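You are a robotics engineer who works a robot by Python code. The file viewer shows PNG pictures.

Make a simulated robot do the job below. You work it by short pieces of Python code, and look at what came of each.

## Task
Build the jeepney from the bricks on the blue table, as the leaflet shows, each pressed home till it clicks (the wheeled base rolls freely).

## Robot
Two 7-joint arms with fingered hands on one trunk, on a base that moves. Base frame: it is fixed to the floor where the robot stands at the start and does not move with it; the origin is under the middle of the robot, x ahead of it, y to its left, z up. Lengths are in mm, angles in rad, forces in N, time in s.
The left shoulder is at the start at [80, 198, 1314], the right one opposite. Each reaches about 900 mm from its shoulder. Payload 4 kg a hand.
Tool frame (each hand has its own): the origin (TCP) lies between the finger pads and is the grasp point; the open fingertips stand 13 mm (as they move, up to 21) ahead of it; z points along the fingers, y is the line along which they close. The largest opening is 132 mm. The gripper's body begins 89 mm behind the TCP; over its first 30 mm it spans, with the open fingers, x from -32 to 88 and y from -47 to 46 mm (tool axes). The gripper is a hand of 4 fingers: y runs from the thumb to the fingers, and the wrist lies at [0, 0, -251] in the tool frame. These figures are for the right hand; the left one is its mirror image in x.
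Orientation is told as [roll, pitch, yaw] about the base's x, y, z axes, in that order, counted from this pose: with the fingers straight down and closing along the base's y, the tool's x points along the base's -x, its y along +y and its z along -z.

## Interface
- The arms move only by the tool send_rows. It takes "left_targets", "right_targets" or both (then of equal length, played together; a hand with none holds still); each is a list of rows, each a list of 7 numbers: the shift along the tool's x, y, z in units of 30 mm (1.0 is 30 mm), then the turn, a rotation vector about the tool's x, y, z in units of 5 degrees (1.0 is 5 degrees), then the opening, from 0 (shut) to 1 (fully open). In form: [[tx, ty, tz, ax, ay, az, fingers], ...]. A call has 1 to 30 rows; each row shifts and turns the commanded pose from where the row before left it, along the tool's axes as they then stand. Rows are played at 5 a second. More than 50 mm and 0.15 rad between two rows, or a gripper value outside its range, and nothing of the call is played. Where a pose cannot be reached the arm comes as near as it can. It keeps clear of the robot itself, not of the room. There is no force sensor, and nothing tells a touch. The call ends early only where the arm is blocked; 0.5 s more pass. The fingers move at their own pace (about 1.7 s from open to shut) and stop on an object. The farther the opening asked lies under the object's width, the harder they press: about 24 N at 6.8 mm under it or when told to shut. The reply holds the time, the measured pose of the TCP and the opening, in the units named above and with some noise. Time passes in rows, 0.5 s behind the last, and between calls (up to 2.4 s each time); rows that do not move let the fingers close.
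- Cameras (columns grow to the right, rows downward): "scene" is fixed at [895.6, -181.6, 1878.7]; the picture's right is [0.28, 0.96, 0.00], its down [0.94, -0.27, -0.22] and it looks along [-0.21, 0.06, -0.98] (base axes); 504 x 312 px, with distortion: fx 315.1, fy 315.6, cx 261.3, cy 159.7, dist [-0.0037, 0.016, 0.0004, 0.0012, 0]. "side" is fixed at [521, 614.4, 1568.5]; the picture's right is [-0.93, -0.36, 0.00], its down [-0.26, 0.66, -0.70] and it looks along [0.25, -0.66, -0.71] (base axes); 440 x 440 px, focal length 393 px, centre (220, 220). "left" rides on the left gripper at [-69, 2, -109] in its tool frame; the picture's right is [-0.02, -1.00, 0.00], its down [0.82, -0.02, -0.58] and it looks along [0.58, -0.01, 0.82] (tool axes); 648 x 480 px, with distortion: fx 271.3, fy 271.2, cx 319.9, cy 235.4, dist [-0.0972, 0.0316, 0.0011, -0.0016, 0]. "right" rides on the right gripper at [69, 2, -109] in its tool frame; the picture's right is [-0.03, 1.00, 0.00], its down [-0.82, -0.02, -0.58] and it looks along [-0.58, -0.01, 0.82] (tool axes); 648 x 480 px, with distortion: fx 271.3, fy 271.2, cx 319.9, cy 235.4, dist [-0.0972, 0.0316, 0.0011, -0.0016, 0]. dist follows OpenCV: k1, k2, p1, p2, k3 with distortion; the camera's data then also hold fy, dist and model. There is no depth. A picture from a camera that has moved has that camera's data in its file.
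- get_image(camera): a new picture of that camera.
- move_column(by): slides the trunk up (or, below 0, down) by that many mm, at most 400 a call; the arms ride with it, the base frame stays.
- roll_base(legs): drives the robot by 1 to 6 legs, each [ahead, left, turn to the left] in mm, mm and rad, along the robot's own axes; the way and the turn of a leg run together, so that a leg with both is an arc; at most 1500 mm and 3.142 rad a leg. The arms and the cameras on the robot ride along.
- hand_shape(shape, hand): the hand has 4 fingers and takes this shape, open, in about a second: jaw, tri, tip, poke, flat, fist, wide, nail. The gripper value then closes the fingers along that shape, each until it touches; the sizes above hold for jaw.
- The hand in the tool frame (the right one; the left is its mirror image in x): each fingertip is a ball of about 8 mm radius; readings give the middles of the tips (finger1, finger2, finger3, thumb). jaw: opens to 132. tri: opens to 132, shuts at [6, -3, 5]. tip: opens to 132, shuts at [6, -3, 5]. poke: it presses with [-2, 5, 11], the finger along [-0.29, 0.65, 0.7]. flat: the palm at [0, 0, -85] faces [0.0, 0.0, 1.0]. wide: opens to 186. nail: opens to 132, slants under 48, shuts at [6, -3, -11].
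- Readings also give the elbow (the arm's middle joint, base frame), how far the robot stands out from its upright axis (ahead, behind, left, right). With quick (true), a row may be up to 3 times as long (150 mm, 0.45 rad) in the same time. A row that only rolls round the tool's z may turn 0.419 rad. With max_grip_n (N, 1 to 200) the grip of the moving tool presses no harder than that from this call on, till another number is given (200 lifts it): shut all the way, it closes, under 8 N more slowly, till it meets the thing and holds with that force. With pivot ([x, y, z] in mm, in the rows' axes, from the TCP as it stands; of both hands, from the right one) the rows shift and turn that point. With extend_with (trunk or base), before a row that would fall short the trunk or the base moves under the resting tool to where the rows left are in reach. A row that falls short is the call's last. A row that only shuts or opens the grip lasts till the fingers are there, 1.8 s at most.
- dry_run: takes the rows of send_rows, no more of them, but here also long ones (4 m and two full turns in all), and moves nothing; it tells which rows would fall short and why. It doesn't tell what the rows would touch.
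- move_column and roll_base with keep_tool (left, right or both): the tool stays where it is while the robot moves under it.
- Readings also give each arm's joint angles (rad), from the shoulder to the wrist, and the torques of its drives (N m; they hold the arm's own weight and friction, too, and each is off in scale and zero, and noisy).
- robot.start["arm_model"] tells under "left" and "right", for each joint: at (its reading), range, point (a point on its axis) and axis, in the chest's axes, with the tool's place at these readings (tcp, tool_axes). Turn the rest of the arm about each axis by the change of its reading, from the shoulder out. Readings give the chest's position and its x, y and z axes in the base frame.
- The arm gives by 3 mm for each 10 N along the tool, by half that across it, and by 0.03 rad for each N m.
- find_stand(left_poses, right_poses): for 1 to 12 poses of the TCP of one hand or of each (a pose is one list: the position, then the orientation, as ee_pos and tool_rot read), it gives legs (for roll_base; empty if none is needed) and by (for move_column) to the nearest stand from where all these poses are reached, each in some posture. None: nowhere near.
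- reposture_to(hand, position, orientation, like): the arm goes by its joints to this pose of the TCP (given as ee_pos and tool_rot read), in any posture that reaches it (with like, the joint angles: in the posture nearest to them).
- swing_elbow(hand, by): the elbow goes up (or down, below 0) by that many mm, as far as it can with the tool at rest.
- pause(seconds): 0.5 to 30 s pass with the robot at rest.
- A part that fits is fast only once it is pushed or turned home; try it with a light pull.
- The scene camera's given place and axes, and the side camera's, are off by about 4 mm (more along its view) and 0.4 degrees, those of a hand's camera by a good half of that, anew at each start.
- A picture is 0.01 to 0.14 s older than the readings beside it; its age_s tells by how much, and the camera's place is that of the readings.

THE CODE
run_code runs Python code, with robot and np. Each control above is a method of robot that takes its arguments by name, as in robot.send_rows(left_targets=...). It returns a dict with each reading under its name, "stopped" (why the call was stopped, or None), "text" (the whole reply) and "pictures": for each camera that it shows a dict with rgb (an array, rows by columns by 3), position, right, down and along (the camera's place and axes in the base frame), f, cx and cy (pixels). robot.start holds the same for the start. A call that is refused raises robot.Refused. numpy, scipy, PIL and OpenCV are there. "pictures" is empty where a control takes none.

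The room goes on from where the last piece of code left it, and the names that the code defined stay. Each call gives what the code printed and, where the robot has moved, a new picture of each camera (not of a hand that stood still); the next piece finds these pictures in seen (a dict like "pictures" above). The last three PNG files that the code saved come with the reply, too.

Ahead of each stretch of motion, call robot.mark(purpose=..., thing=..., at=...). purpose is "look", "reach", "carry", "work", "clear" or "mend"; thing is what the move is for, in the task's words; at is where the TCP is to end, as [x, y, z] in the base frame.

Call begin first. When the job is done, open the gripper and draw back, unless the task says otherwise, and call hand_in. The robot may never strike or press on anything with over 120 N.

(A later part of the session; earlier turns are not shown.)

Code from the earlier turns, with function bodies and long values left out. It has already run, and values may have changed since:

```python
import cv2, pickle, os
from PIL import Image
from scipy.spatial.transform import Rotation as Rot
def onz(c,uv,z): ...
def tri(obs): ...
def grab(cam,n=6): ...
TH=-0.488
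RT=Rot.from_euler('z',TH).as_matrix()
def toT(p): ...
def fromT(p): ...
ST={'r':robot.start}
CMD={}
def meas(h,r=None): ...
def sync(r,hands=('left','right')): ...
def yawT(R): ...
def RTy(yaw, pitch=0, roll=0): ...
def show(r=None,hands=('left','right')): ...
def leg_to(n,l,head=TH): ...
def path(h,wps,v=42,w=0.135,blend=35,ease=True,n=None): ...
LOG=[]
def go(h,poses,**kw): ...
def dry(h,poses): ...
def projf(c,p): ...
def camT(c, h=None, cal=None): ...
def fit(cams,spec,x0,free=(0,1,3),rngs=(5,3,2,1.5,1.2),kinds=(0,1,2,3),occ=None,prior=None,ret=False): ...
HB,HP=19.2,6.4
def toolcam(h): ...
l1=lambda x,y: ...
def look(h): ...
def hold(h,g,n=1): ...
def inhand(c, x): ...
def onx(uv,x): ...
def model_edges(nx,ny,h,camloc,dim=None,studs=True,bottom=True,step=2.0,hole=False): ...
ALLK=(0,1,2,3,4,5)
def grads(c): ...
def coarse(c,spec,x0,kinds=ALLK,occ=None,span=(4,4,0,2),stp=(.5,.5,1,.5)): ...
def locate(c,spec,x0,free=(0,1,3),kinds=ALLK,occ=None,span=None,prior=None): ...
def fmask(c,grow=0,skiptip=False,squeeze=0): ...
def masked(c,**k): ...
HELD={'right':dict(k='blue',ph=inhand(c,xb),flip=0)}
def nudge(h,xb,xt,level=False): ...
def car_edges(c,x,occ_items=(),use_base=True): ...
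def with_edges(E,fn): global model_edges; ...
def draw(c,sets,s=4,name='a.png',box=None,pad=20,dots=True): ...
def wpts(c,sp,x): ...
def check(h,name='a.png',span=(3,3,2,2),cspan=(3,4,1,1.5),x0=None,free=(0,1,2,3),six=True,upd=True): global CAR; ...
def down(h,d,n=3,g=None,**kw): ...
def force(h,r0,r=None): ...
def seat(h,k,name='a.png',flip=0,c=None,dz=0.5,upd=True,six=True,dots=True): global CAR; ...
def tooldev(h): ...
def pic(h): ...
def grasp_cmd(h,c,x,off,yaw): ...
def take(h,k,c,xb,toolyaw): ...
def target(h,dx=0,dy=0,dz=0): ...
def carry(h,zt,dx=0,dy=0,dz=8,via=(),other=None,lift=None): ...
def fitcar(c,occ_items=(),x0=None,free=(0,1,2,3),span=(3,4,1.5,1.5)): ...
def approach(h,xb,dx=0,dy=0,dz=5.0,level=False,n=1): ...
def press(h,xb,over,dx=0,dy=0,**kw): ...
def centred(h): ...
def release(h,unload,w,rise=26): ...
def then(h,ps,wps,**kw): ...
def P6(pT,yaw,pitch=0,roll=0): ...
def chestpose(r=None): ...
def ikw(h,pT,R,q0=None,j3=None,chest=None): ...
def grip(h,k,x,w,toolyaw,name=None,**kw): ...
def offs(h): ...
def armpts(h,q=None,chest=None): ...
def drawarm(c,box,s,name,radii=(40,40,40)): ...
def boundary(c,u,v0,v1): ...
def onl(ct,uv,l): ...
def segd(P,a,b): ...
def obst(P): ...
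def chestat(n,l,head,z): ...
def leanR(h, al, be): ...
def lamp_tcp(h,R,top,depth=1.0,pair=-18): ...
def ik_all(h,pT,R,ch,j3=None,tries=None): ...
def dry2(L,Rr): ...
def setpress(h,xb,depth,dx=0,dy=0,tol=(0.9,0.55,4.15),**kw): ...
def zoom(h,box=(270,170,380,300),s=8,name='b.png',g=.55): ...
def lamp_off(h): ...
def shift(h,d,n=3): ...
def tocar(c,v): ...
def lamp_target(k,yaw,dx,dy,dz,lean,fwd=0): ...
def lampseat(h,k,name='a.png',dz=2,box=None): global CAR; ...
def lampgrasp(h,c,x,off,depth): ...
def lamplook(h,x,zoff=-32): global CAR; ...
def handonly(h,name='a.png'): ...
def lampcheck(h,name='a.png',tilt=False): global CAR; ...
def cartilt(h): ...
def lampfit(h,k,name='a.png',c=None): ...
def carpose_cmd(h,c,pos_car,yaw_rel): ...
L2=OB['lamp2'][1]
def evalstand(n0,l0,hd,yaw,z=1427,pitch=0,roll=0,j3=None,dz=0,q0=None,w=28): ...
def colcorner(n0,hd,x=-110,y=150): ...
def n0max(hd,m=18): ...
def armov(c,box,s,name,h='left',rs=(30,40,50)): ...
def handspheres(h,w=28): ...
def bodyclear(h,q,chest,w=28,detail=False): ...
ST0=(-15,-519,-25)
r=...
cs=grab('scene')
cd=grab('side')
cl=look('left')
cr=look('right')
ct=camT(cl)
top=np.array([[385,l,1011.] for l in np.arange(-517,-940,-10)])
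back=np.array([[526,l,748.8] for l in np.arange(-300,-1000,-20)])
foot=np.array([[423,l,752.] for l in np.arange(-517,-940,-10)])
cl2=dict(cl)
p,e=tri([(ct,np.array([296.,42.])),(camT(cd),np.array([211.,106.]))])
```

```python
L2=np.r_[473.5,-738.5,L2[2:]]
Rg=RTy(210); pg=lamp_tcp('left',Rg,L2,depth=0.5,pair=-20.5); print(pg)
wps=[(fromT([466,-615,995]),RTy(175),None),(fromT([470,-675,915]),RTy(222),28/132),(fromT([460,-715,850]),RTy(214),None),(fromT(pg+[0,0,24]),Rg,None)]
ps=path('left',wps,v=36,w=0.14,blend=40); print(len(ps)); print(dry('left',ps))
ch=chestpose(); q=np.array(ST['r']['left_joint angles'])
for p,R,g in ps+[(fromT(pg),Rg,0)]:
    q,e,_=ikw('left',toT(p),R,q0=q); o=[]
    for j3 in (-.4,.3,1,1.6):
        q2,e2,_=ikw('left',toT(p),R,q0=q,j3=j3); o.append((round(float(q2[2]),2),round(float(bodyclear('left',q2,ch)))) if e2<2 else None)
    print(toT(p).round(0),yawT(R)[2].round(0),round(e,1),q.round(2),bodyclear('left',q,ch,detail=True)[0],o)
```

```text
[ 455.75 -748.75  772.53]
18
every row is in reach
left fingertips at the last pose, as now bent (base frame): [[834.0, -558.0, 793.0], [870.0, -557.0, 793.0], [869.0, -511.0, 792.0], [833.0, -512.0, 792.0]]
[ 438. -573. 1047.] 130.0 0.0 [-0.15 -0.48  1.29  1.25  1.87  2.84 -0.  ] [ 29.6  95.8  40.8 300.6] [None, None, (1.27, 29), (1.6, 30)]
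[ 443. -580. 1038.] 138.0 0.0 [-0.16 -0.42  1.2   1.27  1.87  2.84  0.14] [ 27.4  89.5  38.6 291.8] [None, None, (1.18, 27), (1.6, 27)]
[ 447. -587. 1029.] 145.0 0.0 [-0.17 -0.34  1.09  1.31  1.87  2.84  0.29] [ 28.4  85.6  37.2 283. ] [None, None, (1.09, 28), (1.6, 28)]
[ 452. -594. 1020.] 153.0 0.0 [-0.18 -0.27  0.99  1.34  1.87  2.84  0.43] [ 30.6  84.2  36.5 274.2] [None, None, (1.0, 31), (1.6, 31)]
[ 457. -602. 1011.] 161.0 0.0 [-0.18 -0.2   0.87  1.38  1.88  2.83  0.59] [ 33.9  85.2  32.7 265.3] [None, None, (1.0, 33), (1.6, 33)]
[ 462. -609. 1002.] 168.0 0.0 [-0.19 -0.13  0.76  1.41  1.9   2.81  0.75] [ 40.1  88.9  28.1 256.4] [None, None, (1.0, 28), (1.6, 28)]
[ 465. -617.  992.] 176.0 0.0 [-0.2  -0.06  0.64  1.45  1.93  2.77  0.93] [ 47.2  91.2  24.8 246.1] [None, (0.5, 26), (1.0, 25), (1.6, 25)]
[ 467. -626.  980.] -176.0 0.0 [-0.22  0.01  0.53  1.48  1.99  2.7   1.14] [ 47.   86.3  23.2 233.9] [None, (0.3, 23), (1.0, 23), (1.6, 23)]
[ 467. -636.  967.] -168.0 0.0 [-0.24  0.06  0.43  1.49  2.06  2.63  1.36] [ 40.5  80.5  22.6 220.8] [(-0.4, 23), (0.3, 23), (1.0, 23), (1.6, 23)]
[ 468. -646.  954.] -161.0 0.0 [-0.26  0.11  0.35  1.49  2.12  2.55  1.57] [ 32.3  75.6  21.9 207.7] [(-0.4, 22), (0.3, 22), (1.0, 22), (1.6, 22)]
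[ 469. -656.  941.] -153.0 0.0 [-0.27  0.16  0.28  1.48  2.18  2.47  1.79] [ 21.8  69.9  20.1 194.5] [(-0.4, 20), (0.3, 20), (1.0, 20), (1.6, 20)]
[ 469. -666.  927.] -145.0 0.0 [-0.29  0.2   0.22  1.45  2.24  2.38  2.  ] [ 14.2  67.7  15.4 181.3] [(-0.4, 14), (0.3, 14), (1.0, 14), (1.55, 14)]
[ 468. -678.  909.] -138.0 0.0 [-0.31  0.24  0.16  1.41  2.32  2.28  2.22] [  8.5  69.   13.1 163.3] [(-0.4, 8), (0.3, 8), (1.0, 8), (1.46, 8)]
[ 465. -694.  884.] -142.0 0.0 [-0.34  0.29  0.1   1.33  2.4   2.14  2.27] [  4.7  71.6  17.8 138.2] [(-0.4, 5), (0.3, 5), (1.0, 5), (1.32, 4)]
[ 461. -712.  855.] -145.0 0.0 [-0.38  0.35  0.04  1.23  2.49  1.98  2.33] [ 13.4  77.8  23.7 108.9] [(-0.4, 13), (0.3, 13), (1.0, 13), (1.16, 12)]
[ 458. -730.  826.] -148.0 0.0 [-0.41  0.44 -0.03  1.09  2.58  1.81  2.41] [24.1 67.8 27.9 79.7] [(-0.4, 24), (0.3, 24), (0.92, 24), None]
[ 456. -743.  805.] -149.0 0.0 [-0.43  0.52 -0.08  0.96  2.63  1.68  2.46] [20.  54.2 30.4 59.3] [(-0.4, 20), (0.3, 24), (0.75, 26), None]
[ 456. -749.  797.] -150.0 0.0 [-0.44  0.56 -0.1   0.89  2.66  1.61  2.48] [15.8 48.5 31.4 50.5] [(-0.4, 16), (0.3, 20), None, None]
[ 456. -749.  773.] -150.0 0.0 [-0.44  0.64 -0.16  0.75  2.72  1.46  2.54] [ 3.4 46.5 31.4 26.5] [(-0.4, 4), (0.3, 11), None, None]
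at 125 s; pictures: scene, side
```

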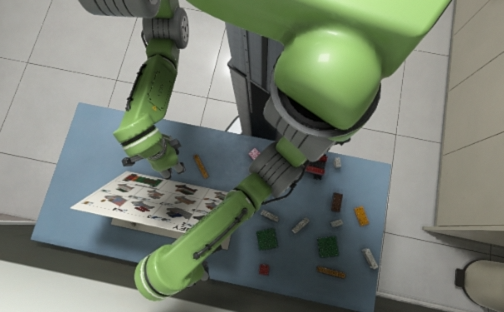

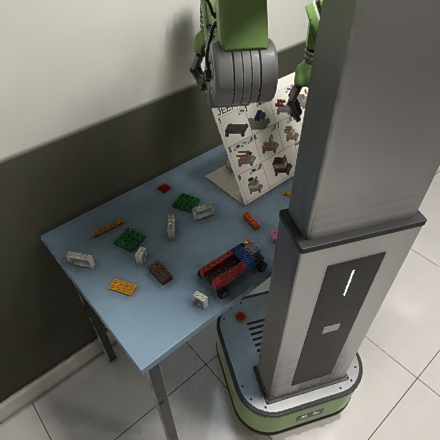

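```python
ctr=camT(cr); print(ctr['position'])
top=np.array([[380,l,1011.] for l in np.arange(-517,-940,-10)])
cr2=dict(cr); cr2['mask']=None
draw(cr2,[top,top+[0,0,5]],box=(0,200,200,320),s=7)
def obst(P):
    nz=P[:,[0,2]]
    d=segd(nz,np.array([231.,753]),np.array([378.,1011]))-3
    dl=np.maximum(0,np.maximum(P[:,1]+515,-939-P[:,1])); board=np.hypot(np.maximum(d,0),dl)
    A,B,C=np.array([233.,753]),np.array([414.,752]),np.array([354.,958])
    ins=((nz-B)@np.array([206,60.])<0)&((nz-A)@np.array([-205,121.])<0)
    dt=np.where(ins,0,np.minimum(segd(nz,B,C),segd(nz,A,C)))
    rib=np.minimum(np.hypot(dt,np.maximum(0,abs(P[:,1]+602)-3)),np.hypot(dt,np.maximum(0,abs(P[:,1]+854)-3)))
    return np.c_[board,rib,538-P[:,0],np.where(P[:,0]>-60,P[:,2]-749,999)]
wps=[(fromT([464,-615,995]),RTy(180),None),(fromT([464,-665,925]),RTy(232),28/132),(fromT([464,-700,875]),RTy(232),None),(fromT(pg+[2,8,45]),RTy(213),None),(fromT(pg+[0,0,24]),Rg,None)]
ps=path('left',wps,v=36,w=0.145,blend=30); print(len(ps)); print(dry('left',ps))
ch=chestpose(); q=np.array(ST['r']['left_joint angles'])
for p,R,g in ps+[(fromT(pg),Rg,0)]:
    q,e,_=ikw('left',toT(p),R,q0=q)
    print(toT(p).round(0),yawT(R)[2].round(0),round(e,1),q.round(2),bodyclear('left',q,ch,detail=True)[0])
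```

```text
[ 233.73 -761.8  1114.13]
Traceback (most recent call last):
  File "code108", line 4, in <module>
    draw(cr2,[top,top+[0,0,5]],box=(0,200,200,320),s=7)
    ~~~~^^^^^^^^^^^^^^^^^^^^^^^^^^^^^^^^^^^^^^^^^^^^^^^
  File "code25", line 38, in draw
    for p in ((u-box[:2]+.5)*s-.5) if dots else []: cv2.circle(im,(int(round(p[0]*4)),int(round(p[1]*4))),4,[(255,0,255),(0,255,0),(0,255,255),(255,255,0)][k%4],-1,cv2.LINE_AA,2)
                                                    ~~~~~~~~~~^^^^^^^^^^^^^^^^^^^^^^^^^^^^^^^^^^^^^^^^^^^^^^^^^^^^^^^^^^^^^^^^^^^^^^^^^^^^^^^^^^^^^^^^^^^^^^^^^^^^^^^^^^^^^^^^^^^^
cv2.error: OpenCV(4.12.0) :-1: error: (-5:Bad argument) in function 'circle'
> Overload resolution failed:
>  - Can't parse 'center'. Sequence item with index 0 has a wrong type
>  - Can't parse 'center'. Sequence item with index 0 has a wrong type
at 125 s; pictures: none, as the robot has not moved
```

```python
top=np.array([[380,l,1011.] for l in np.arange(-517,-720,-10)])
draw(cr2,[top,top+[0,0,5]],box=(0,200,200,320),s=7)
def obst(P):
    nz=P[:,[0,2]]
    d=segd(nz,np.array([231.,753]),np.array([378.,1011]))-3
    dl=np.maximum(0,np.maximum(P[:,1]+515,-939-P[:,1])); board=np.hypot(np.maximum(d,0),dl)
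    A,B,C=np.array([233.,753]),np.array([414.,752]),np.array([354.,958])
    ins=((nz-B)@np.array([206,60.])<0)&((nz-A)@np.array([-205,121.])<0)
    dt=np.where(ins,0,np.minimum(segd(nz,B,C),segd(nz,A,C)))
    rib=np.minimum(np.hypot(dt,np.maximum(0,abs(P[:,1]+602)-3)),np.hypot(dt,np.maximum(0,abs(P[:,1]+854)-3)))
    return np.c_[board,rib,538-P[:,0],np.where(P[:,0]>-60,P[:,2]-749,999)]
wps=[(fromT([464,-615,995]),RTy(180),None),(fromT([464,-665,925]),RTy(232),28/132),(fromT([464,-700,875]),RTy(232),None),(fromT(pg+[2,8,45]),RTy(213),None),(fromT(pg+[0,0,24]),Rg,None)]
ps=path('left',wps,v=36,w=0.145,blend=30); print(len(ps)); print(dry('left',ps))
ch=chestpose(); q=np.array(ST['r']['left_joint angles'])
for p,R,g in ps+[(fromT(pg),Rg,0)]:
    q,e,_=ikw('left',toT(p),R,q0=q)
    print(toT(p).round(0),yawT(R)[2].round(0),round(e,1),q.round(2),bodyclear('left',q,ch,detail=True)[0])
```

```text
19
every row is in reach
left fingertips at the last pose, as now bent (base frame): [[834.0, -558.0, 792.0], [870.0, -557.0, 792.0], [868.0, -511.0, 792.0], [832.0, -512.0, 792.0]]
[ 438. -573. 1047.] 130.0 0.0 [-0.15 -0.49  1.3   1.25  1.87  2.84  0.01] [ 32.9  95.7  39.1 300.8]
[ 442. -580. 1038.] 138.0 0.0 [-0.16 -0.42  1.2   1.27  1.87  2.84  0.16] [ 31.3  89.4  37.6 292.2]
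[ 446. -587. 1030.] 147.0 0.0 [-0.17 -0.35  1.1   1.31  1.87  2.84  0.31] [ 32.4  85.4  37.  283.6]
[ 451. -594. 1021.] 155.0 0.0 [-0.18 -0.28  1.    1.34  1.87  2.84  0.46] [ 34.6  83.8  37.  275.1]
[ 455. -601. 1013.] 163.0 0.0 [-0.19 -0.21  0.89  1.38  1.87  2.84  0.62] [ 38.1  84.7  32.7 266.5]
[ 459. -608. 1004.] 171.0 0.0 [-0.19 -0.14  0.77  1.42  1.88  2.82  0.79] [ 44.3  88.2  28.5 258. ]
[ 463. -615.  995.] 180.0 0.0 [-0.2  -0.07  0.66  1.46  1.91  2.79  0.97] [ 51.8  88.8  25.  248.9]
[ 464. -623.  984.] -172.0 0.0 [-0.22 -0.01  0.55  1.49  1.95  2.75  1.17] [ 47.2  83.6  24.  238.4]
[ 464. -630.  973.] -164.0 0.0 [-0.23  0.04  0.45  1.52  2.    2.69  1.38] [ 39.2  77.1  24.  227.3]
[ 464. -638.  962.] -156.0 0.0 [-0.25  0.09  0.37  1.53  2.06  2.62  1.59] [ 33.7  71.3  24.  216.2]
[ 464. -646.  951.] -147.0 0.0 [-0.26  0.13  0.3   1.53  2.12  2.55  1.81] [ 31.5  66.   19.8 205.1]
[ 464. -654.  940.] -139.0 0.0 [-0.28  0.16  0.24  1.52  2.17  2.49  2.02] [ 26.7  61.5  16.  194. ]
[ 464. -663.  928.] -131.0 0.0 [-0.29  0.2   0.19  1.5   2.23  2.41  2.24] [ 23.3  62.5  13.1 181.7]
[ 464. -678.  906.] -128.0 0.0 [-0.32  0.25  0.12  1.44  2.32  2.28  2.4 ] [ 17.3  68.4  12.3 159.9]
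[ 464. -698.  878.] -128.0 0.0 [-0.35  0.32  0.05  1.34  2.42  2.11  2.54] [ 21.4  72.6  12.8 131.6]
[ 461. -717.  852.] -136.0 0.0 [-0.38  0.39 -0.    1.22  2.5   1.96  2.52] [ 26.2  78.7  17.2 105.6]
[ 459. -734.  827.] -144.0 0.0 [-0.41  0.47 -0.06  1.09  2.58  1.81  2.48] [30.4 62.2 23.3 80.7]
[ 457. -745.  807.] -149.0 0.0 [-0.43  0.54 -0.1   0.97  2.63  1.68  2.47] [22.3 52.2 27.7 60.5]
[ 456. -749.  797.] -150.0 0.0 [-0.44  0.57 -0.12  0.91  2.66  1.61  2.48] [17.2 48.5 29.4 50.5]
[ 456. -749.  773.] -150.0 0.0 [-0.44  0.65 -0.17  0.76  2.72  1.46  2.54] [ 5.8 46.5 29.4 26.5]
at 125 s; pictures: scene, side, a.png
```

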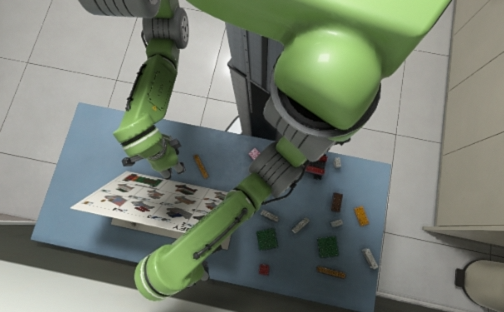

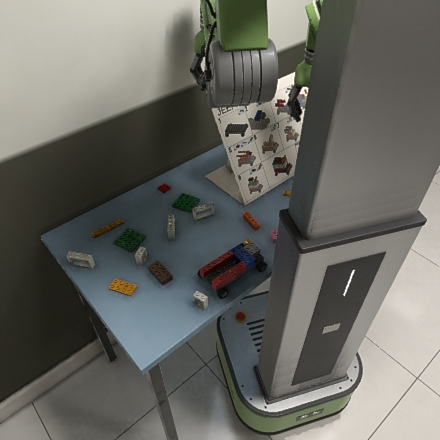

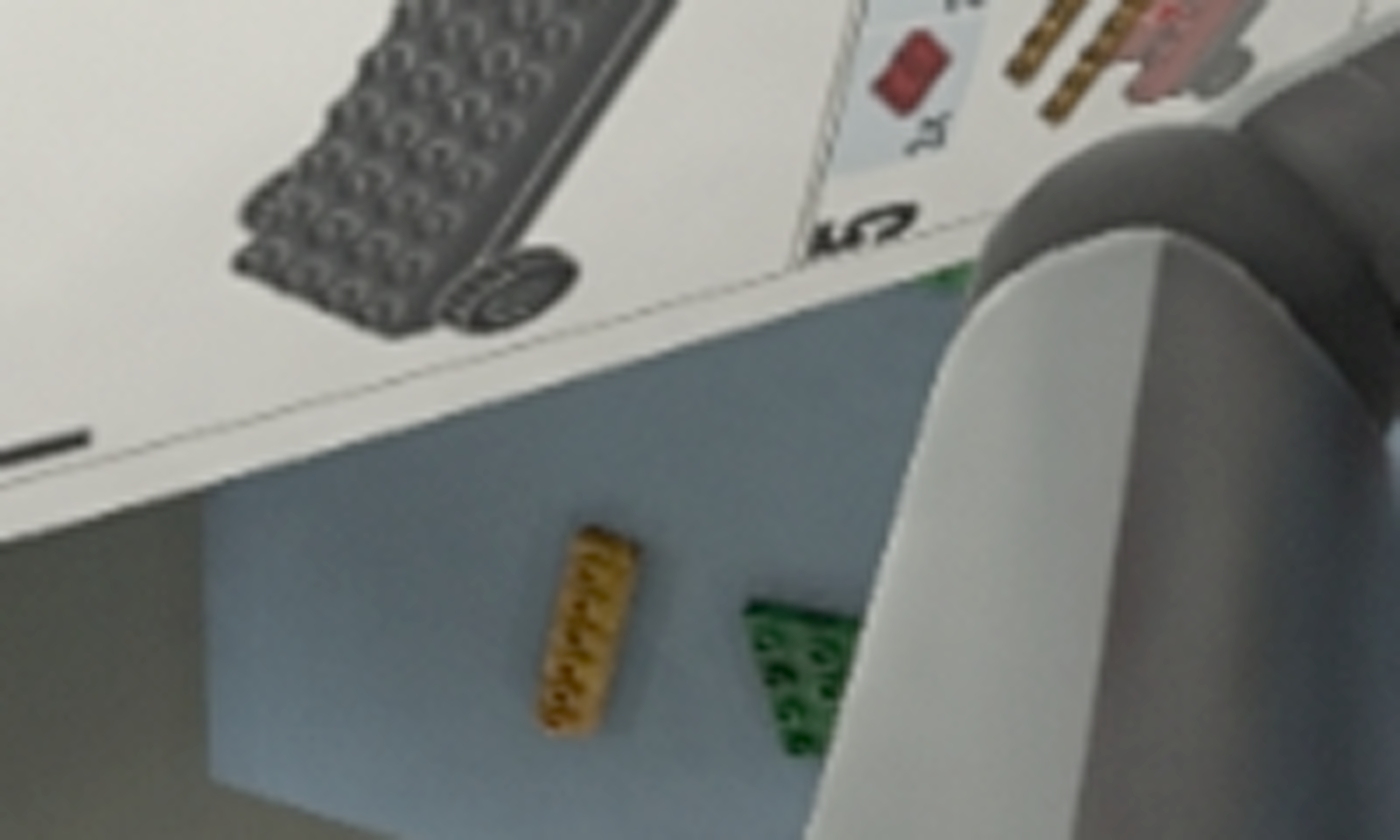

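```python
Rg=RTy(212,2.5); pg=lamp_tcp('left',Rg,L2,depth=0.5,pair=-20.5); print(pg)
wps=[(fromT([462,-615,995]),RTy(180),None),(fromT([462,-665,925]),RTy(232),28/132),(fromT([462,-700,875]),RTy(232),None),(fromT(pg+[2,8,45]),RTy(215,1.5),None),(fromT(pg+[0,0,22]),Rg,None)]
ps=path('left',wps,v=34,w=0.145,blend=30)
q=np.array(ST['r']['left_joint angles']); o=[]
for p,R,g in ps+[(fromT(pg),Rg,0)]:
    q,e,_=ikw('left',toT(p),R,q0=q); o.append(bodyclear('left',q,ch,detail=True)[0][[0,2]])
print(np.array(o).T.round(0),e,q)
print(dry('left',ps+[(fromT(pg+[4,-4,-2]),Rg,0.2)]))
robot.mark(purpose='reach',thing='yellow round lamp',at=fromT(pg).tolist())
r=go('left',ps); show(); print(r['chest position'])
print(bodyclear('left',r['left_joint angles'],chestpose(),detail=True))
```

```text
[ 456.35 -749.36  773.28]
[[33. 31. 32. 34. 37. 43. 50. 45. 37. 32. 30. 26. 22. 16. 19. 26. 33. 26. 23. 15.]
 [39. 38. 38. 38. 34. 30. 27. 26. 26. 26. 22. 18. 15. 14. 14. 17. 22. 22. 21. 21.]] 0.0006725820383481581 [-0.42  0.71 -0.19  0.67  2.76  1.45  2.55]
every row is in reach
left fingertips at the last pose, as now bent (base frame): [[837.0, -565.0, 767.0], [873.0, -562.0, 766.0], [870.0, -516.0, 767.0], [834.0, -519.0, 768.0]]
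t 130.1 stopped None
left T [ 454.9 -748.6  794.6] rpyT [  -1.38   -2.01 -147.94] w 28.5 dev [-1.5  0.8 -0.7] [ 0.1  -0.07  0.04] q [-0.424, 0.557, 0.0, 0.747, 2.702, 1.59, 2.506]
right T [ 194.5 -702.5 1005.8] rpyT [  0.    -0.06 124.73] w 24.0 dev [-2.8  0.9 -0.3] [-0.09 -0.07  0.  ] q [-0.578, -1.049, 1.239, 1.733, 2.166, 2.489, -1.438]
[545.3, -117.1, 1427.9]
(array([23.5, 49.7, 21.9, 47.7]), array([76, 28, 33,  1]))
at 130 s; pictures: scene, left, side
```

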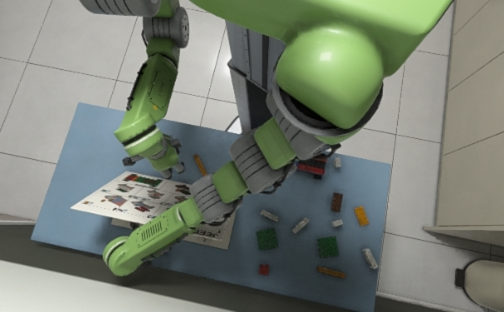

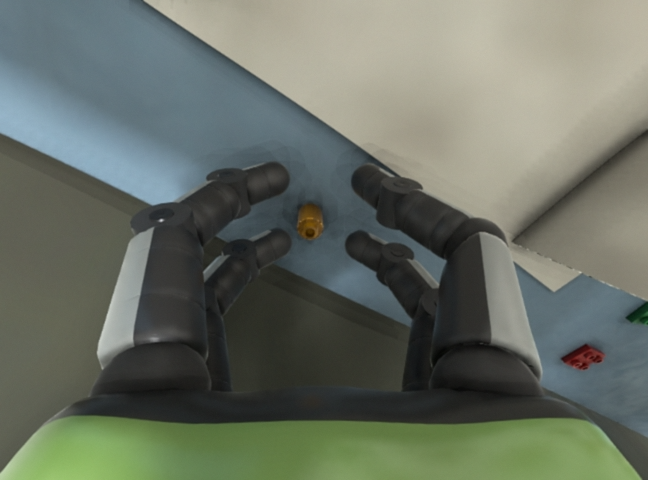

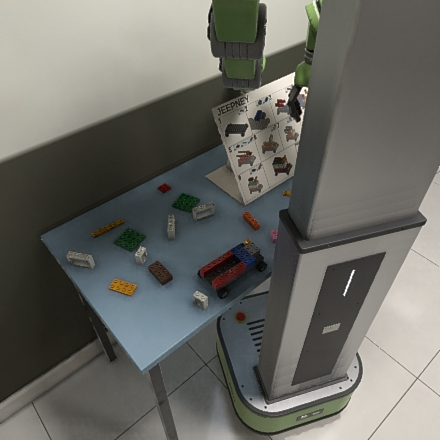

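```python
c=look('left'); cm=masked(c,skiptip=True)
x,q=locate(cm,(0,0,HB),np.r_[L2[:2],768.0,0,0,0],free=(0,1),span=(8,8,0,0)); print(x,q,inhand(c,x)[0],c['tips'])
x2,q2=fit([cm],(0,0,HB),x,free=(0,1,2),kinds=ALLK,rngs=(1.5,1,1)); print(x2,q2)
x3,q3=fit([cm,cl],(0,0,HB),x,free=(0,1,2),kinds=ALLK,rngs=(2,1.5,1,1)); print(x3,q3)
draw(cm,[wpts(c,(0,0,HB),x)],s=10,pad=35); CL_h=c
```

```text
[ 475.99 -741.2   768.      0.      0.      0.  ] (71, 82, 0.26) [22.43  4.96 26.23] [[-17.2, 21.1, 4.6], [18.2, 21.7, 4.6], [17.7, -22.0, 5.0], [-17.8, -22.4, 4.5]]
[ 476.65 -740.79  766.84    0.      0.      0.  ] (71, 82, 0.33)
[ 476.17 -741.07  767.61    0.      0.      0.  ] (125, 164, 0.39)
at 130 s; pictures: a.png
```

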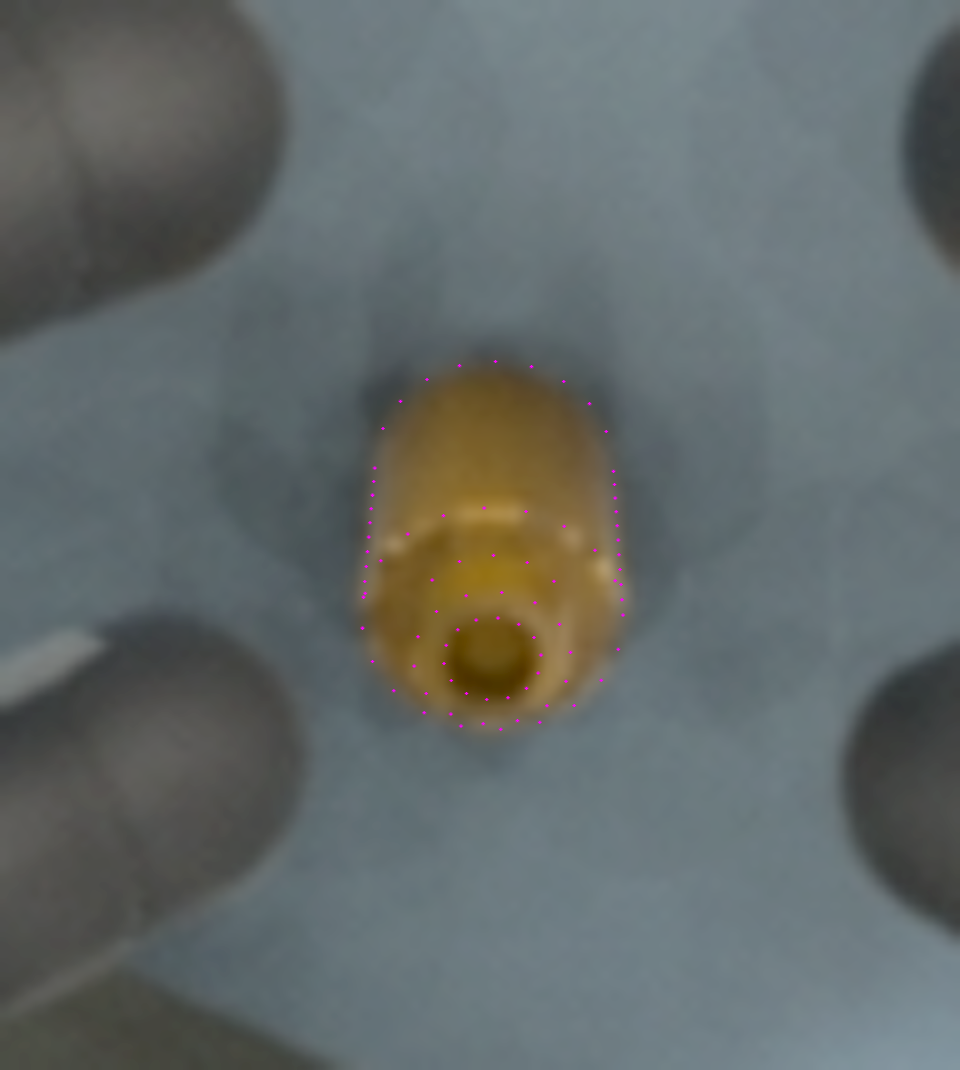

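```python
h='left'; XL=np.r_[476.1,-741.1,767.8,0,0,0]
print(projf(toolcam('left'),np.array([[18.,0,5],[18,14,5],[18,-14,5]])))
Rw=RTy(212)@Rot.from_euler('y',np.radians(-2.3)).as_matrix(); print(RT.T@Rw[:,2], RT.T@Rg[:,2])
Rt=RT.T@Rw; want=XL[:3]-[0,0,0.5]-Rt@[20.5,0,5]
p=CMD[h][0]+RT@(want-c['tcp']); R=RT@Rt@c['Rt'].T@RT.T@CMD[h][1]
q,e,_=ikw('left',want,Rw); print(want,e,q,bodyclear('left',q,chestpose(),detail=True))
r=go(h,[(p+[0,0,15],R,27/132),(p+[0,0,7],R,26/132),(p+[0,0,2],R,26/132),(p,R,26/132)]); show(hands=('left',))
c=look(h); cm=masked(c,skiptip=True)
x,q=locate(cm,(0,0,HB),XL,free=(0,1),span=(3,3,0,0)); print(x,q,inhand(c,x)[0],c['tips'])
x3,q3=fit([cm,cl,masked(CL_h,skiptip=True)],(0,0,HB),x,free=(0,1,2),kinds=ALLK,rngs=(2,1.5,1,1)); print(x3,q3)
draw(cm,[wpts(c,(0,0,HB),x)],s=10,pad=35); print(bodyclear('left',r['left_joint angles'],chestpose(),detail=True))
```

```text
[[319.29 245.08]
 [292.77 244.52]
 [345.7  245.64]]
[-0.03 -0.02 -1.  ] [-0.04  0.   -1.  ]
[ 458.9  -751.85  773.12] 0.0006774988770668543 [-0.42  0.66 -0.08  0.61  2.78  1.41  2.56] (array([15.5, 46.6, 20.5, 26.4]), array([76, 28, 33,  1]))
t 131.4 stopped None
left T [ 459.6 -752.   773.9] rpyT [   0.     -2.46 -147.88] w 25.3 dev [-0.1  0.3  0.6] [-0.    0.15  0.03] q [-0.415, 0.646, -0.077, 0.625, 2.782, 1.421, 2.553]
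[ 475.   -741.41  767.8     0.      0.      0.  ] (74, 79, 0.28) [20.04  0.19  4.5 ] [[-18.7, 21.0, 5.3], [19.1, 19.4, 6.1], [17.3, -21.0, 5.4], [-17.7, -21.1, 4.7]]
[ 475.31 -741.26  767.41    0.      0.      0.  ] (184, 243, 0.38)
(array([16.4, 48.9, 18.9, 27.7]), array([76, 28, 33,  8]))
at 131 s; pictures: scene, left, side, a.png
```

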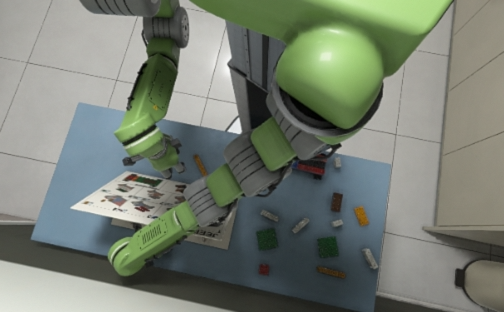

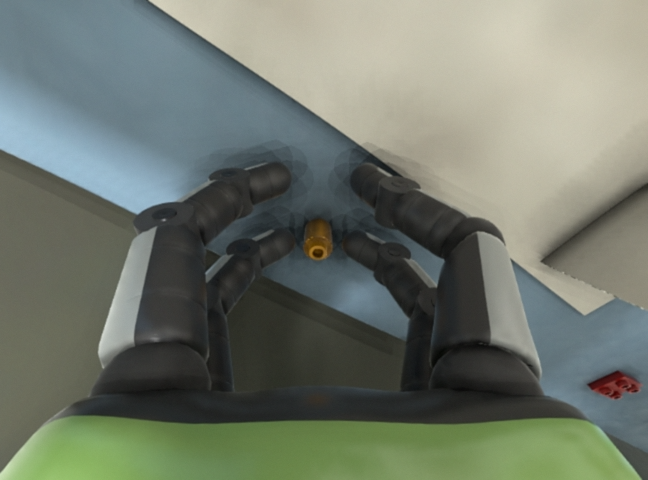

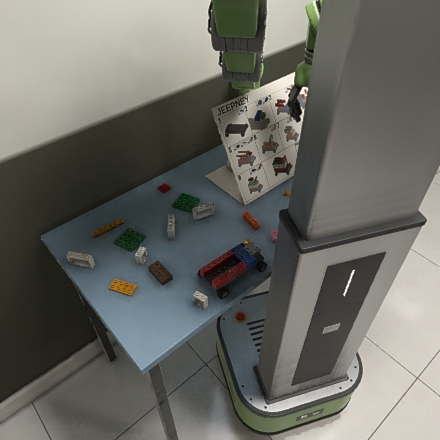

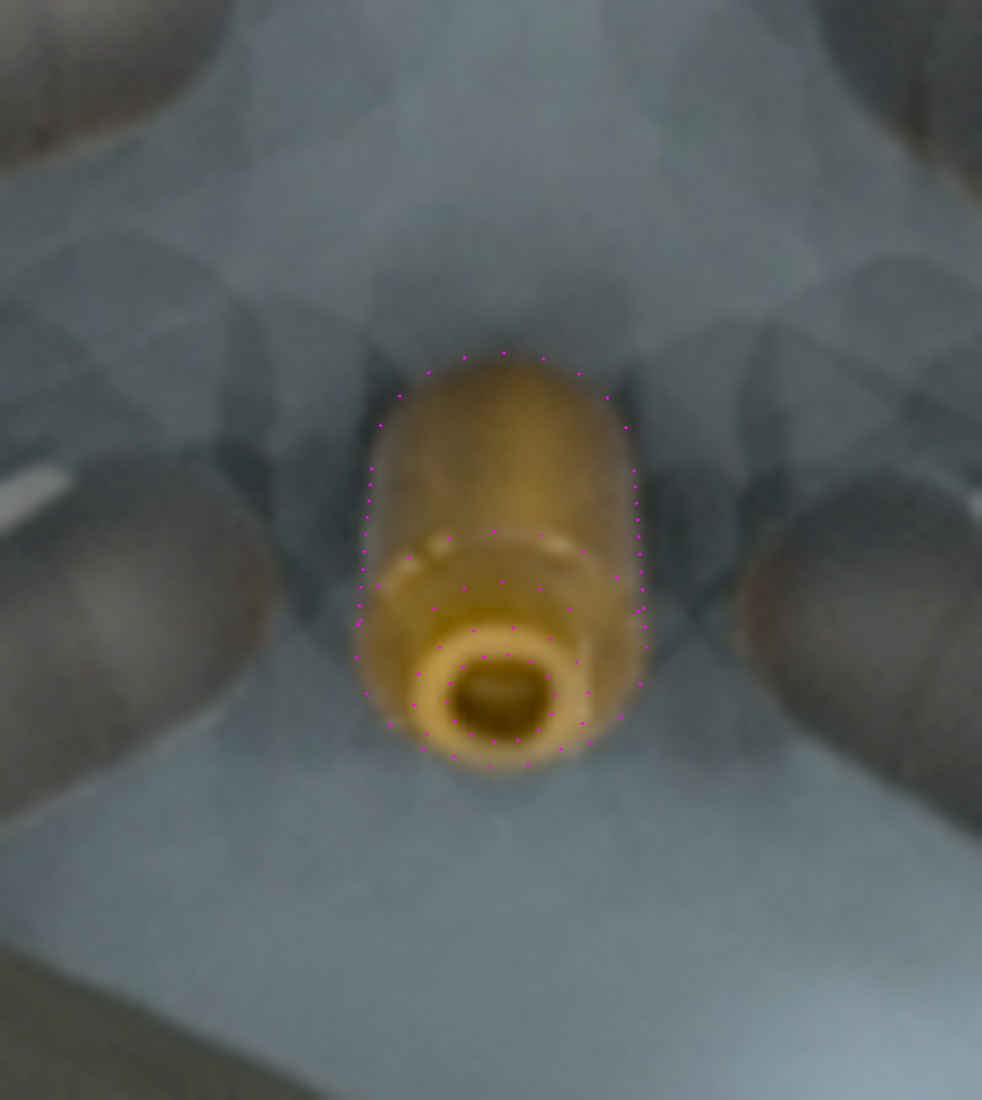

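```python
r=go(h,hold(h,9/132)); print(r['left_gripper_width'],r['left_fingertips'])
HELD[h]=dict(k='lampN',ph=inhand(c,x),flip=0)
c,x3=handonly(h); print(np.degrees(Rot.from_matrix(inhand(c,x3)[1]).as_euler('xyz')))
```

```text
11.6 [[-18.2, 3.7, 1.1], [18.0, 11.7, 4.0], [18.1, -14.0, 3.9], [-17.5, -6.7, 2.0]]
[ 476.11 -739.87  767.93   -0.02   -0.15   -0.43] (49, 62, 0.22) in hand [21.87 -0.69  4.42]
[-178.85    2.56   31.97]
at 133 s; pictures: scene, left, side, a.png
```

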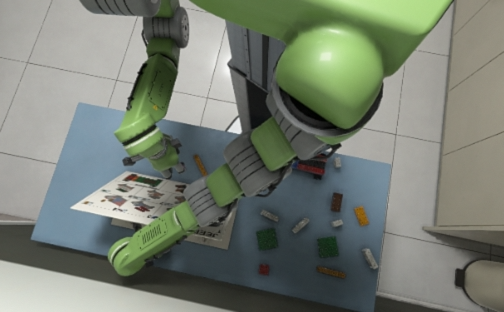

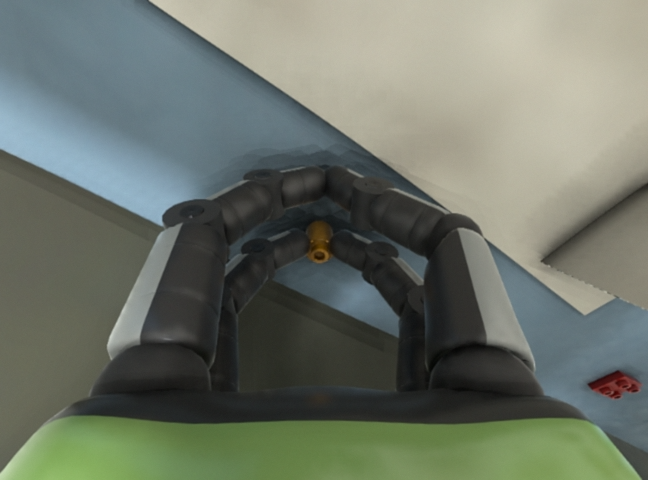

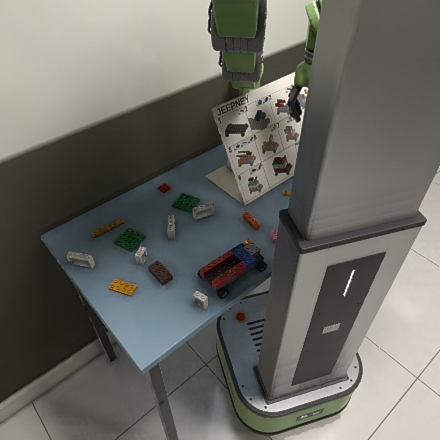

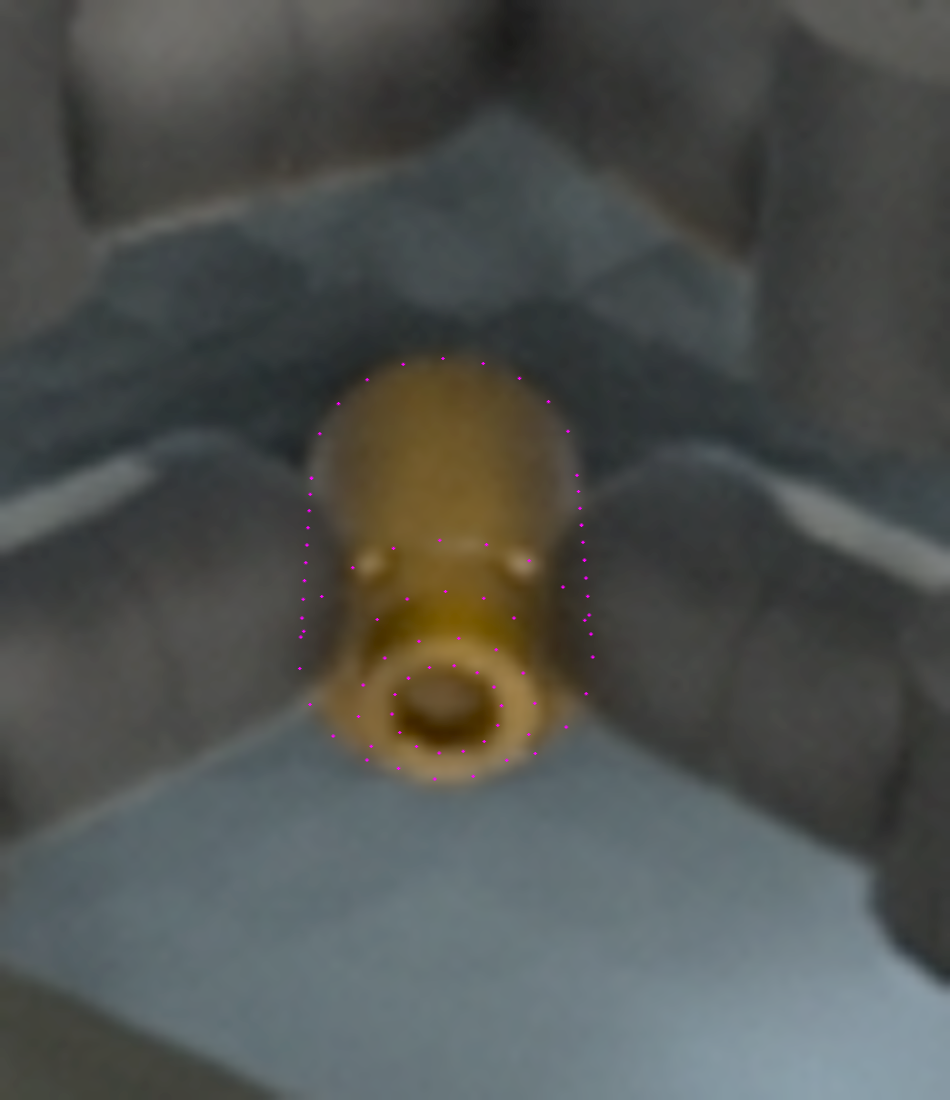

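```python
print(HELD['right']['ph'][0])
c,x3=handonly(h); print(c['tips'])
for t,rr,cm_ in LOG:
    if 70<t<121: print(t,rr['right_gripper_width'],round(cm_['right'][2]*132,1),np.round(rr['right_fingertips'],0).tolist()) if cm_['right'][2]*132<14 else None
```

```text
[-20.66   1.1    4.42]
[ 476.14 -739.91  767.93   -0.02   -0.11   -0.53] (54, 62, 0.23) in hand [21.86 -0.64  4.42]
[[-18.2, 3.7, 1.1], [18.0, 11.7, 4.0], [18.1, -14.0, 3.9], [-17.5, -6.7, 2.0]]
84.1 10.3 8.0 [[17.0, 4.0, 1.0], [-18.0, 13.0, 4.0], [-18.0, -12.0, 5.0], [19.0, -7.0, 2.0]]
89.3 7.5 8.0 [[18.0, 11.0, 5.0], [-18.0, 13.0, 4.0], [-18.0, -13.0, 5.0], [18.0, -12.0, 5.0]]
89.9 7.4 8.0 [[18.0, 11.0, 5.0], [-18.0, 12.0, 5.0], [-18.0, -13.0, 5.0], [18.0, -12.0, 5.0]]
91.0 6.8 8.0 [[18.0, 11.0, 5.0], [-18.0, 12.0, 6.0], [-17.0, -13.0, 6.0], [18.0, -12.0, 5.0]]
91.8 6.9 8.0 [[18.0, 11.0, 5.0], [-18.0, 12.0, 6.0], [-17.0, -11.0, 6.0], [18.0, -12.0, 5.0]]
93.3 7.8 8.0 [[18.0, 11.0, 5.0], [-18.0, 12.0, 5.0], [-18.0, -11.0, 5.0], [18.0, -12.0, 5.0]]
93.7 7.8 8.0 [[18.0, 11.0, 5.0], [-18.0, 12.0, 5.0], [-18.0, -11.0, 5.0], [18.0, -12.0, 5.0]]
94.6 7.8 8.0 [[18.0, 11.0, 5.0], [-18.0, 12.0, 5.0], [-18.0, -11.0, 5.0], [18.0, -12.0, 5.0]]
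95.6 7.5 8.0 [[18.0, 11.0, 5.0], [-18.0, 12.0, 5.0], [-18.0, -11.0, 5.0], [18.0, -12.0, 5.0]]
96.5 7.3 8.0 [[18.0, 11.0, 5.0], [-18.0, 12.0, 5.0], [-18.0, -11.0, 5.0], [18.0, -12.0, 5.0]]
105.0 11.4 9.0 [[18.0, 4.0, 0.0], [-18.0, 13.0, 5.0], [-18.0, -13.0, 5.0], [18.0, -8.0, 3.0]]
106.1 11.9 9.0 [[18.0, 4.0, 0.0], [-18.0, 14.0, 4.0], [-18.0, -13.0, 5.0], [19.0, -7.0, 4.0]]
109.8 11.2 9.0 [[18.0, 4.0, 0.0], [-18.0, 14.0, 4.0], [-18.0, -13.0, 5.0], [19.0, -7.0, 4.0]]
110.9 10.9 9.0 [[18.0, 4.0, 0.0], [-18.0, 14.0, 4.0], [-18.0, -13.0, 5.0], [19.0, -7.0, 4.0]]
111.8 11.0 9.0 [[18.0, 4.0, 0.0], [-18.0, 14.0, 4.0], [-18.0, -13.0, 5.0], [19.0, -7.0, 4.0]]
112.5 11.0 9.0 [[18.0, 5.0, 2.0], [-18.0, 14.0, 4.0], [-18.0, -12.0, 4.0], [19.0, -7.0, 4.0]]
113.3 11.0 9.0 [[18.0, 5.0, 2.0], [-18.0, 14.0, 4.0], [-18.0, -12.0, 5.0], [19.0, -7.0, 4.0]]
117.3 0.0 0.0 [[18.0, 4.0, 4.0], [-18.0, 5.0, 4.0], [-17.0, -4.0, 4.0], [19.0, -4.0, 4.0]]
118.8 0.0 0 [[18.0, 4.0, 3.0], [-18.0, 6.0, 2.0], [-18.0, -4.0, 3.0], [19.0, -5.0, 4.0]]
at 133 s; pictures: a.png
```

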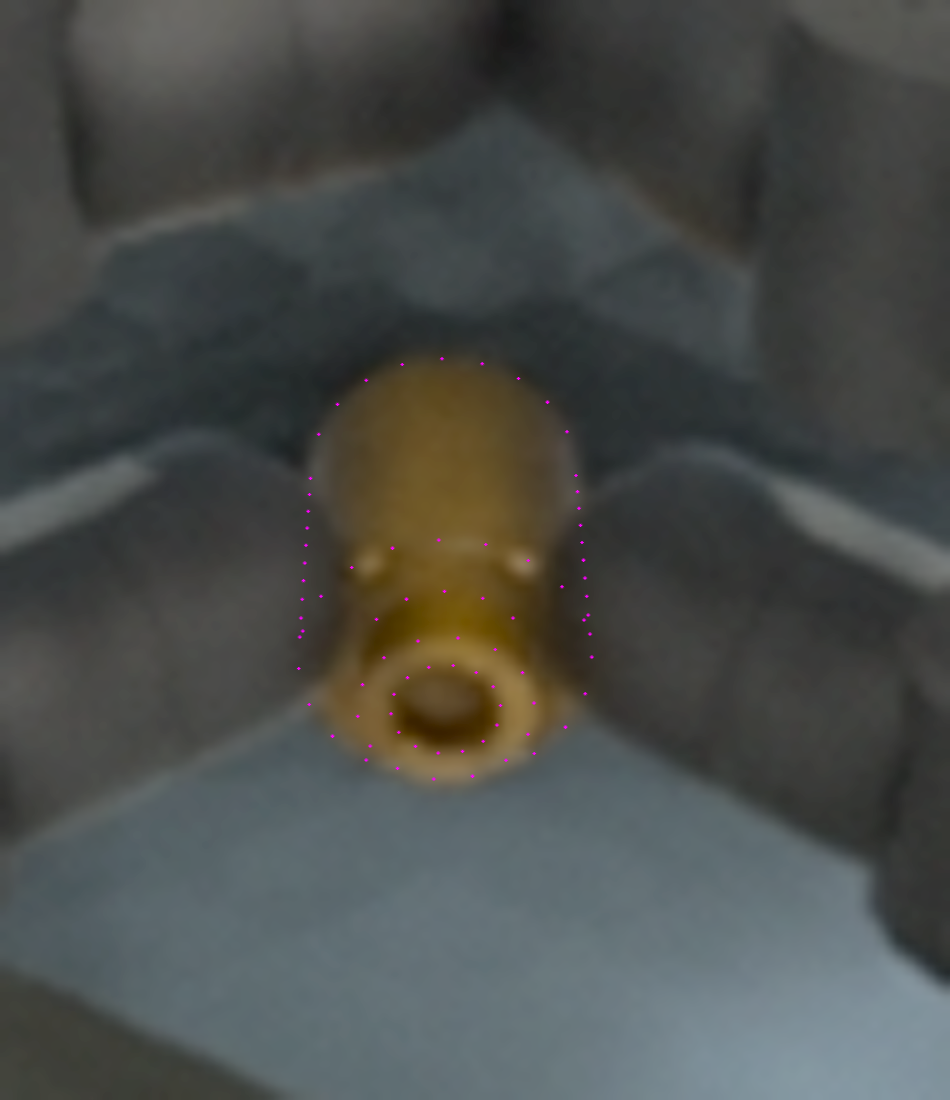

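```python
r=robot.pause(seconds=2); ST['r']=r; print(r['left_gripper_width'],r['left_fingertips'])
c,x3=handonly(h); print(np.degrees(Rot.from_matrix(inhand(c,x3)[1]).as_euler('xyz')))
```

```text
11.6 [[-18.0, 5.6, 1.4], [18.1, 11.2, 4.4], [18.2, -14.6, 3.4], [-17.7, -8.3, 1.9]]
[ 476.01 -739.98  767.93   -0.02   -0.13   -0.17] (55, 62, 0.15) in hand [21.72 -0.65  4.43]
[-178.83    2.31   31.97]
at 135 s; pictures: scene, side, a.png
```

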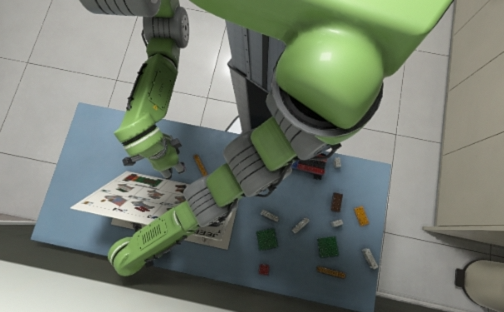

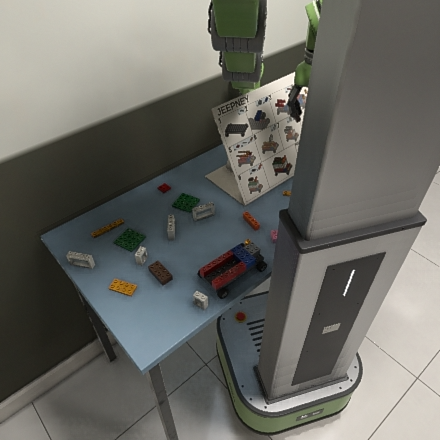

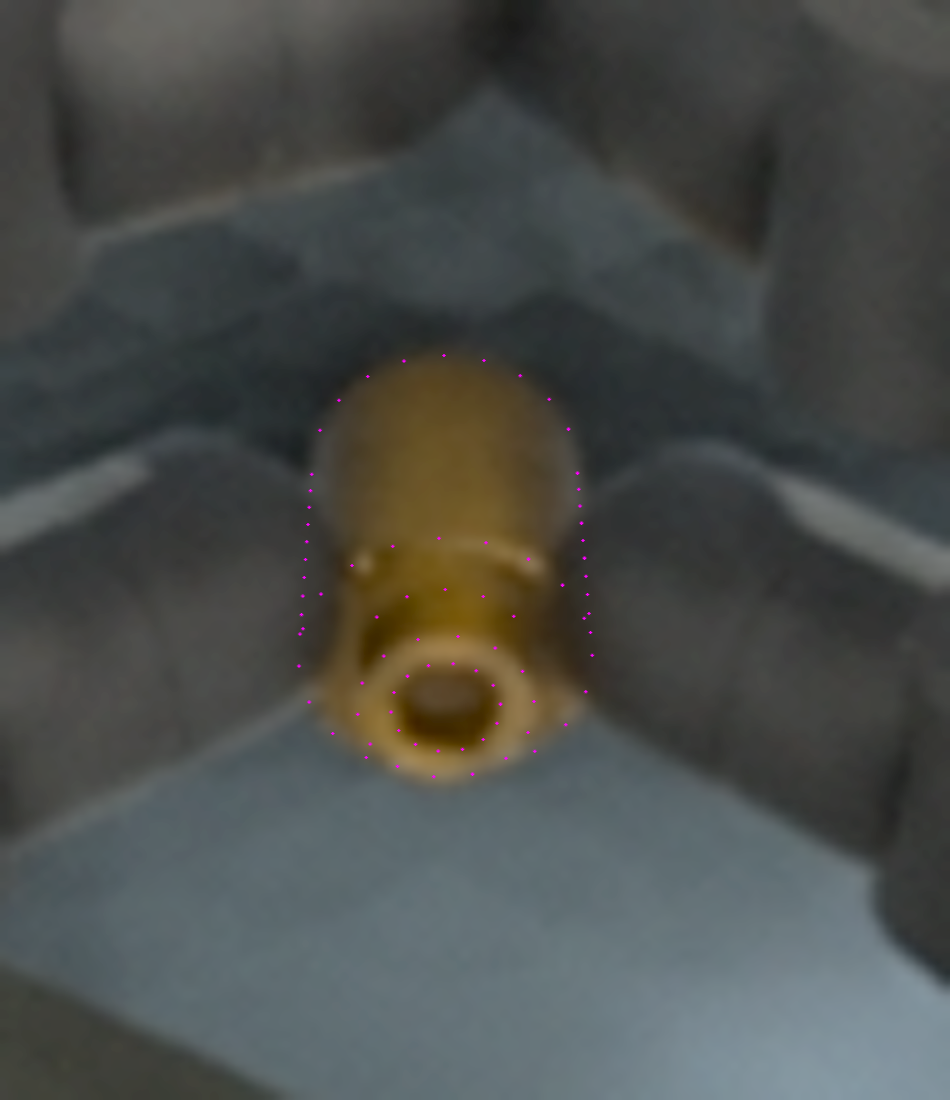

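```python
HELD[h]=dict(k='lampN',ph=inhand(c,np.r_[x3[:3],0,0,0]),flip=0)
p0=toT(CMD[h][0]); lean=Rot.from_euler('y',np.radians(-2.3)).as_matrix()
wps=[(fromT(p0+[0,2,24]),None,None),(fromT([460,-735,825]),RTy(217,1),None),(fromT([462,-700,875]),RTy(232),None),(fromT([462,-665,925]),RTy(232),None),(fromT([460,-610,1000]),RTy(195),None),(fromT([440,-560,1055]),RTy(173)@lean,None)]
ps=path('left',wps,v=32,w=0.14,blend=25)
q=np.array(ST['r']['left_joint angles']); o=[]; ch=chestpose()
for p,R,g in ps:
    q,e,_=ikw('left',toT(p),R,q0=q); o.append(bodyclear('left',q,ch,w=12,detail=True)[0][[0,2]])
print(np.array(o).T.round(0),e,q); print(dry(h,ps))
assert np.min(o)>10
robot.mark(purpose='carry',thing='yellow round lamp',at=fromT([440,-560,1055]).tolist())
r=go(h,ps); show(); c,x3=handonly(h)
```

```text
[[22. 33. 29. 23. 15. 19. 26. 28. 28. 34. 42. 43. 44. 45. 47.]
 [20. 23. 20. 18. 17. 17. 18. 22. 25. 28. 29. 31. 34. 37. 38.]] 9.641528193272282e-05 [-0.11 -0.56  1.48  1.08  1.95  2.77  0.79]
every row is in reach
left fingertips at the last pose, as now bent (base frame): [[908.0, -354.0, 1055.0], [934.0, -380.0, 1049.0], [949.0, -359.0, 1050.0], [916.0, -343.0, 1054.0]]
t 138.5 stopped None
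left T [ 439.2 -557.6 1055.9] rpyT [  0.17  -2.12 172.86] w 11.4 dev [-0.8  2.4  0.9] [-0.19 -0.16 -0.13] q [-0.106, -0.548, 1.44, 1.131, 1.89, 2.834, 0.723]
right T [ 195.3 -701.9 1005.4] rpyT [  0.    -0.06 124.73] w 24.0 dev [-2.   1.6 -0.7] [-0.09 -0.07  0.  ] q [-0.576, -1.047, 1.239, 1.731, 2.166, 2.489, -1.44]
[ 460.06 -559.94 1051.01  -39.06    0.31   -0.24] (46, 62, 0.14) in hand [22.28 -0.67  4.41]
at 138 s; pictures: scene, left, side, a.png
```

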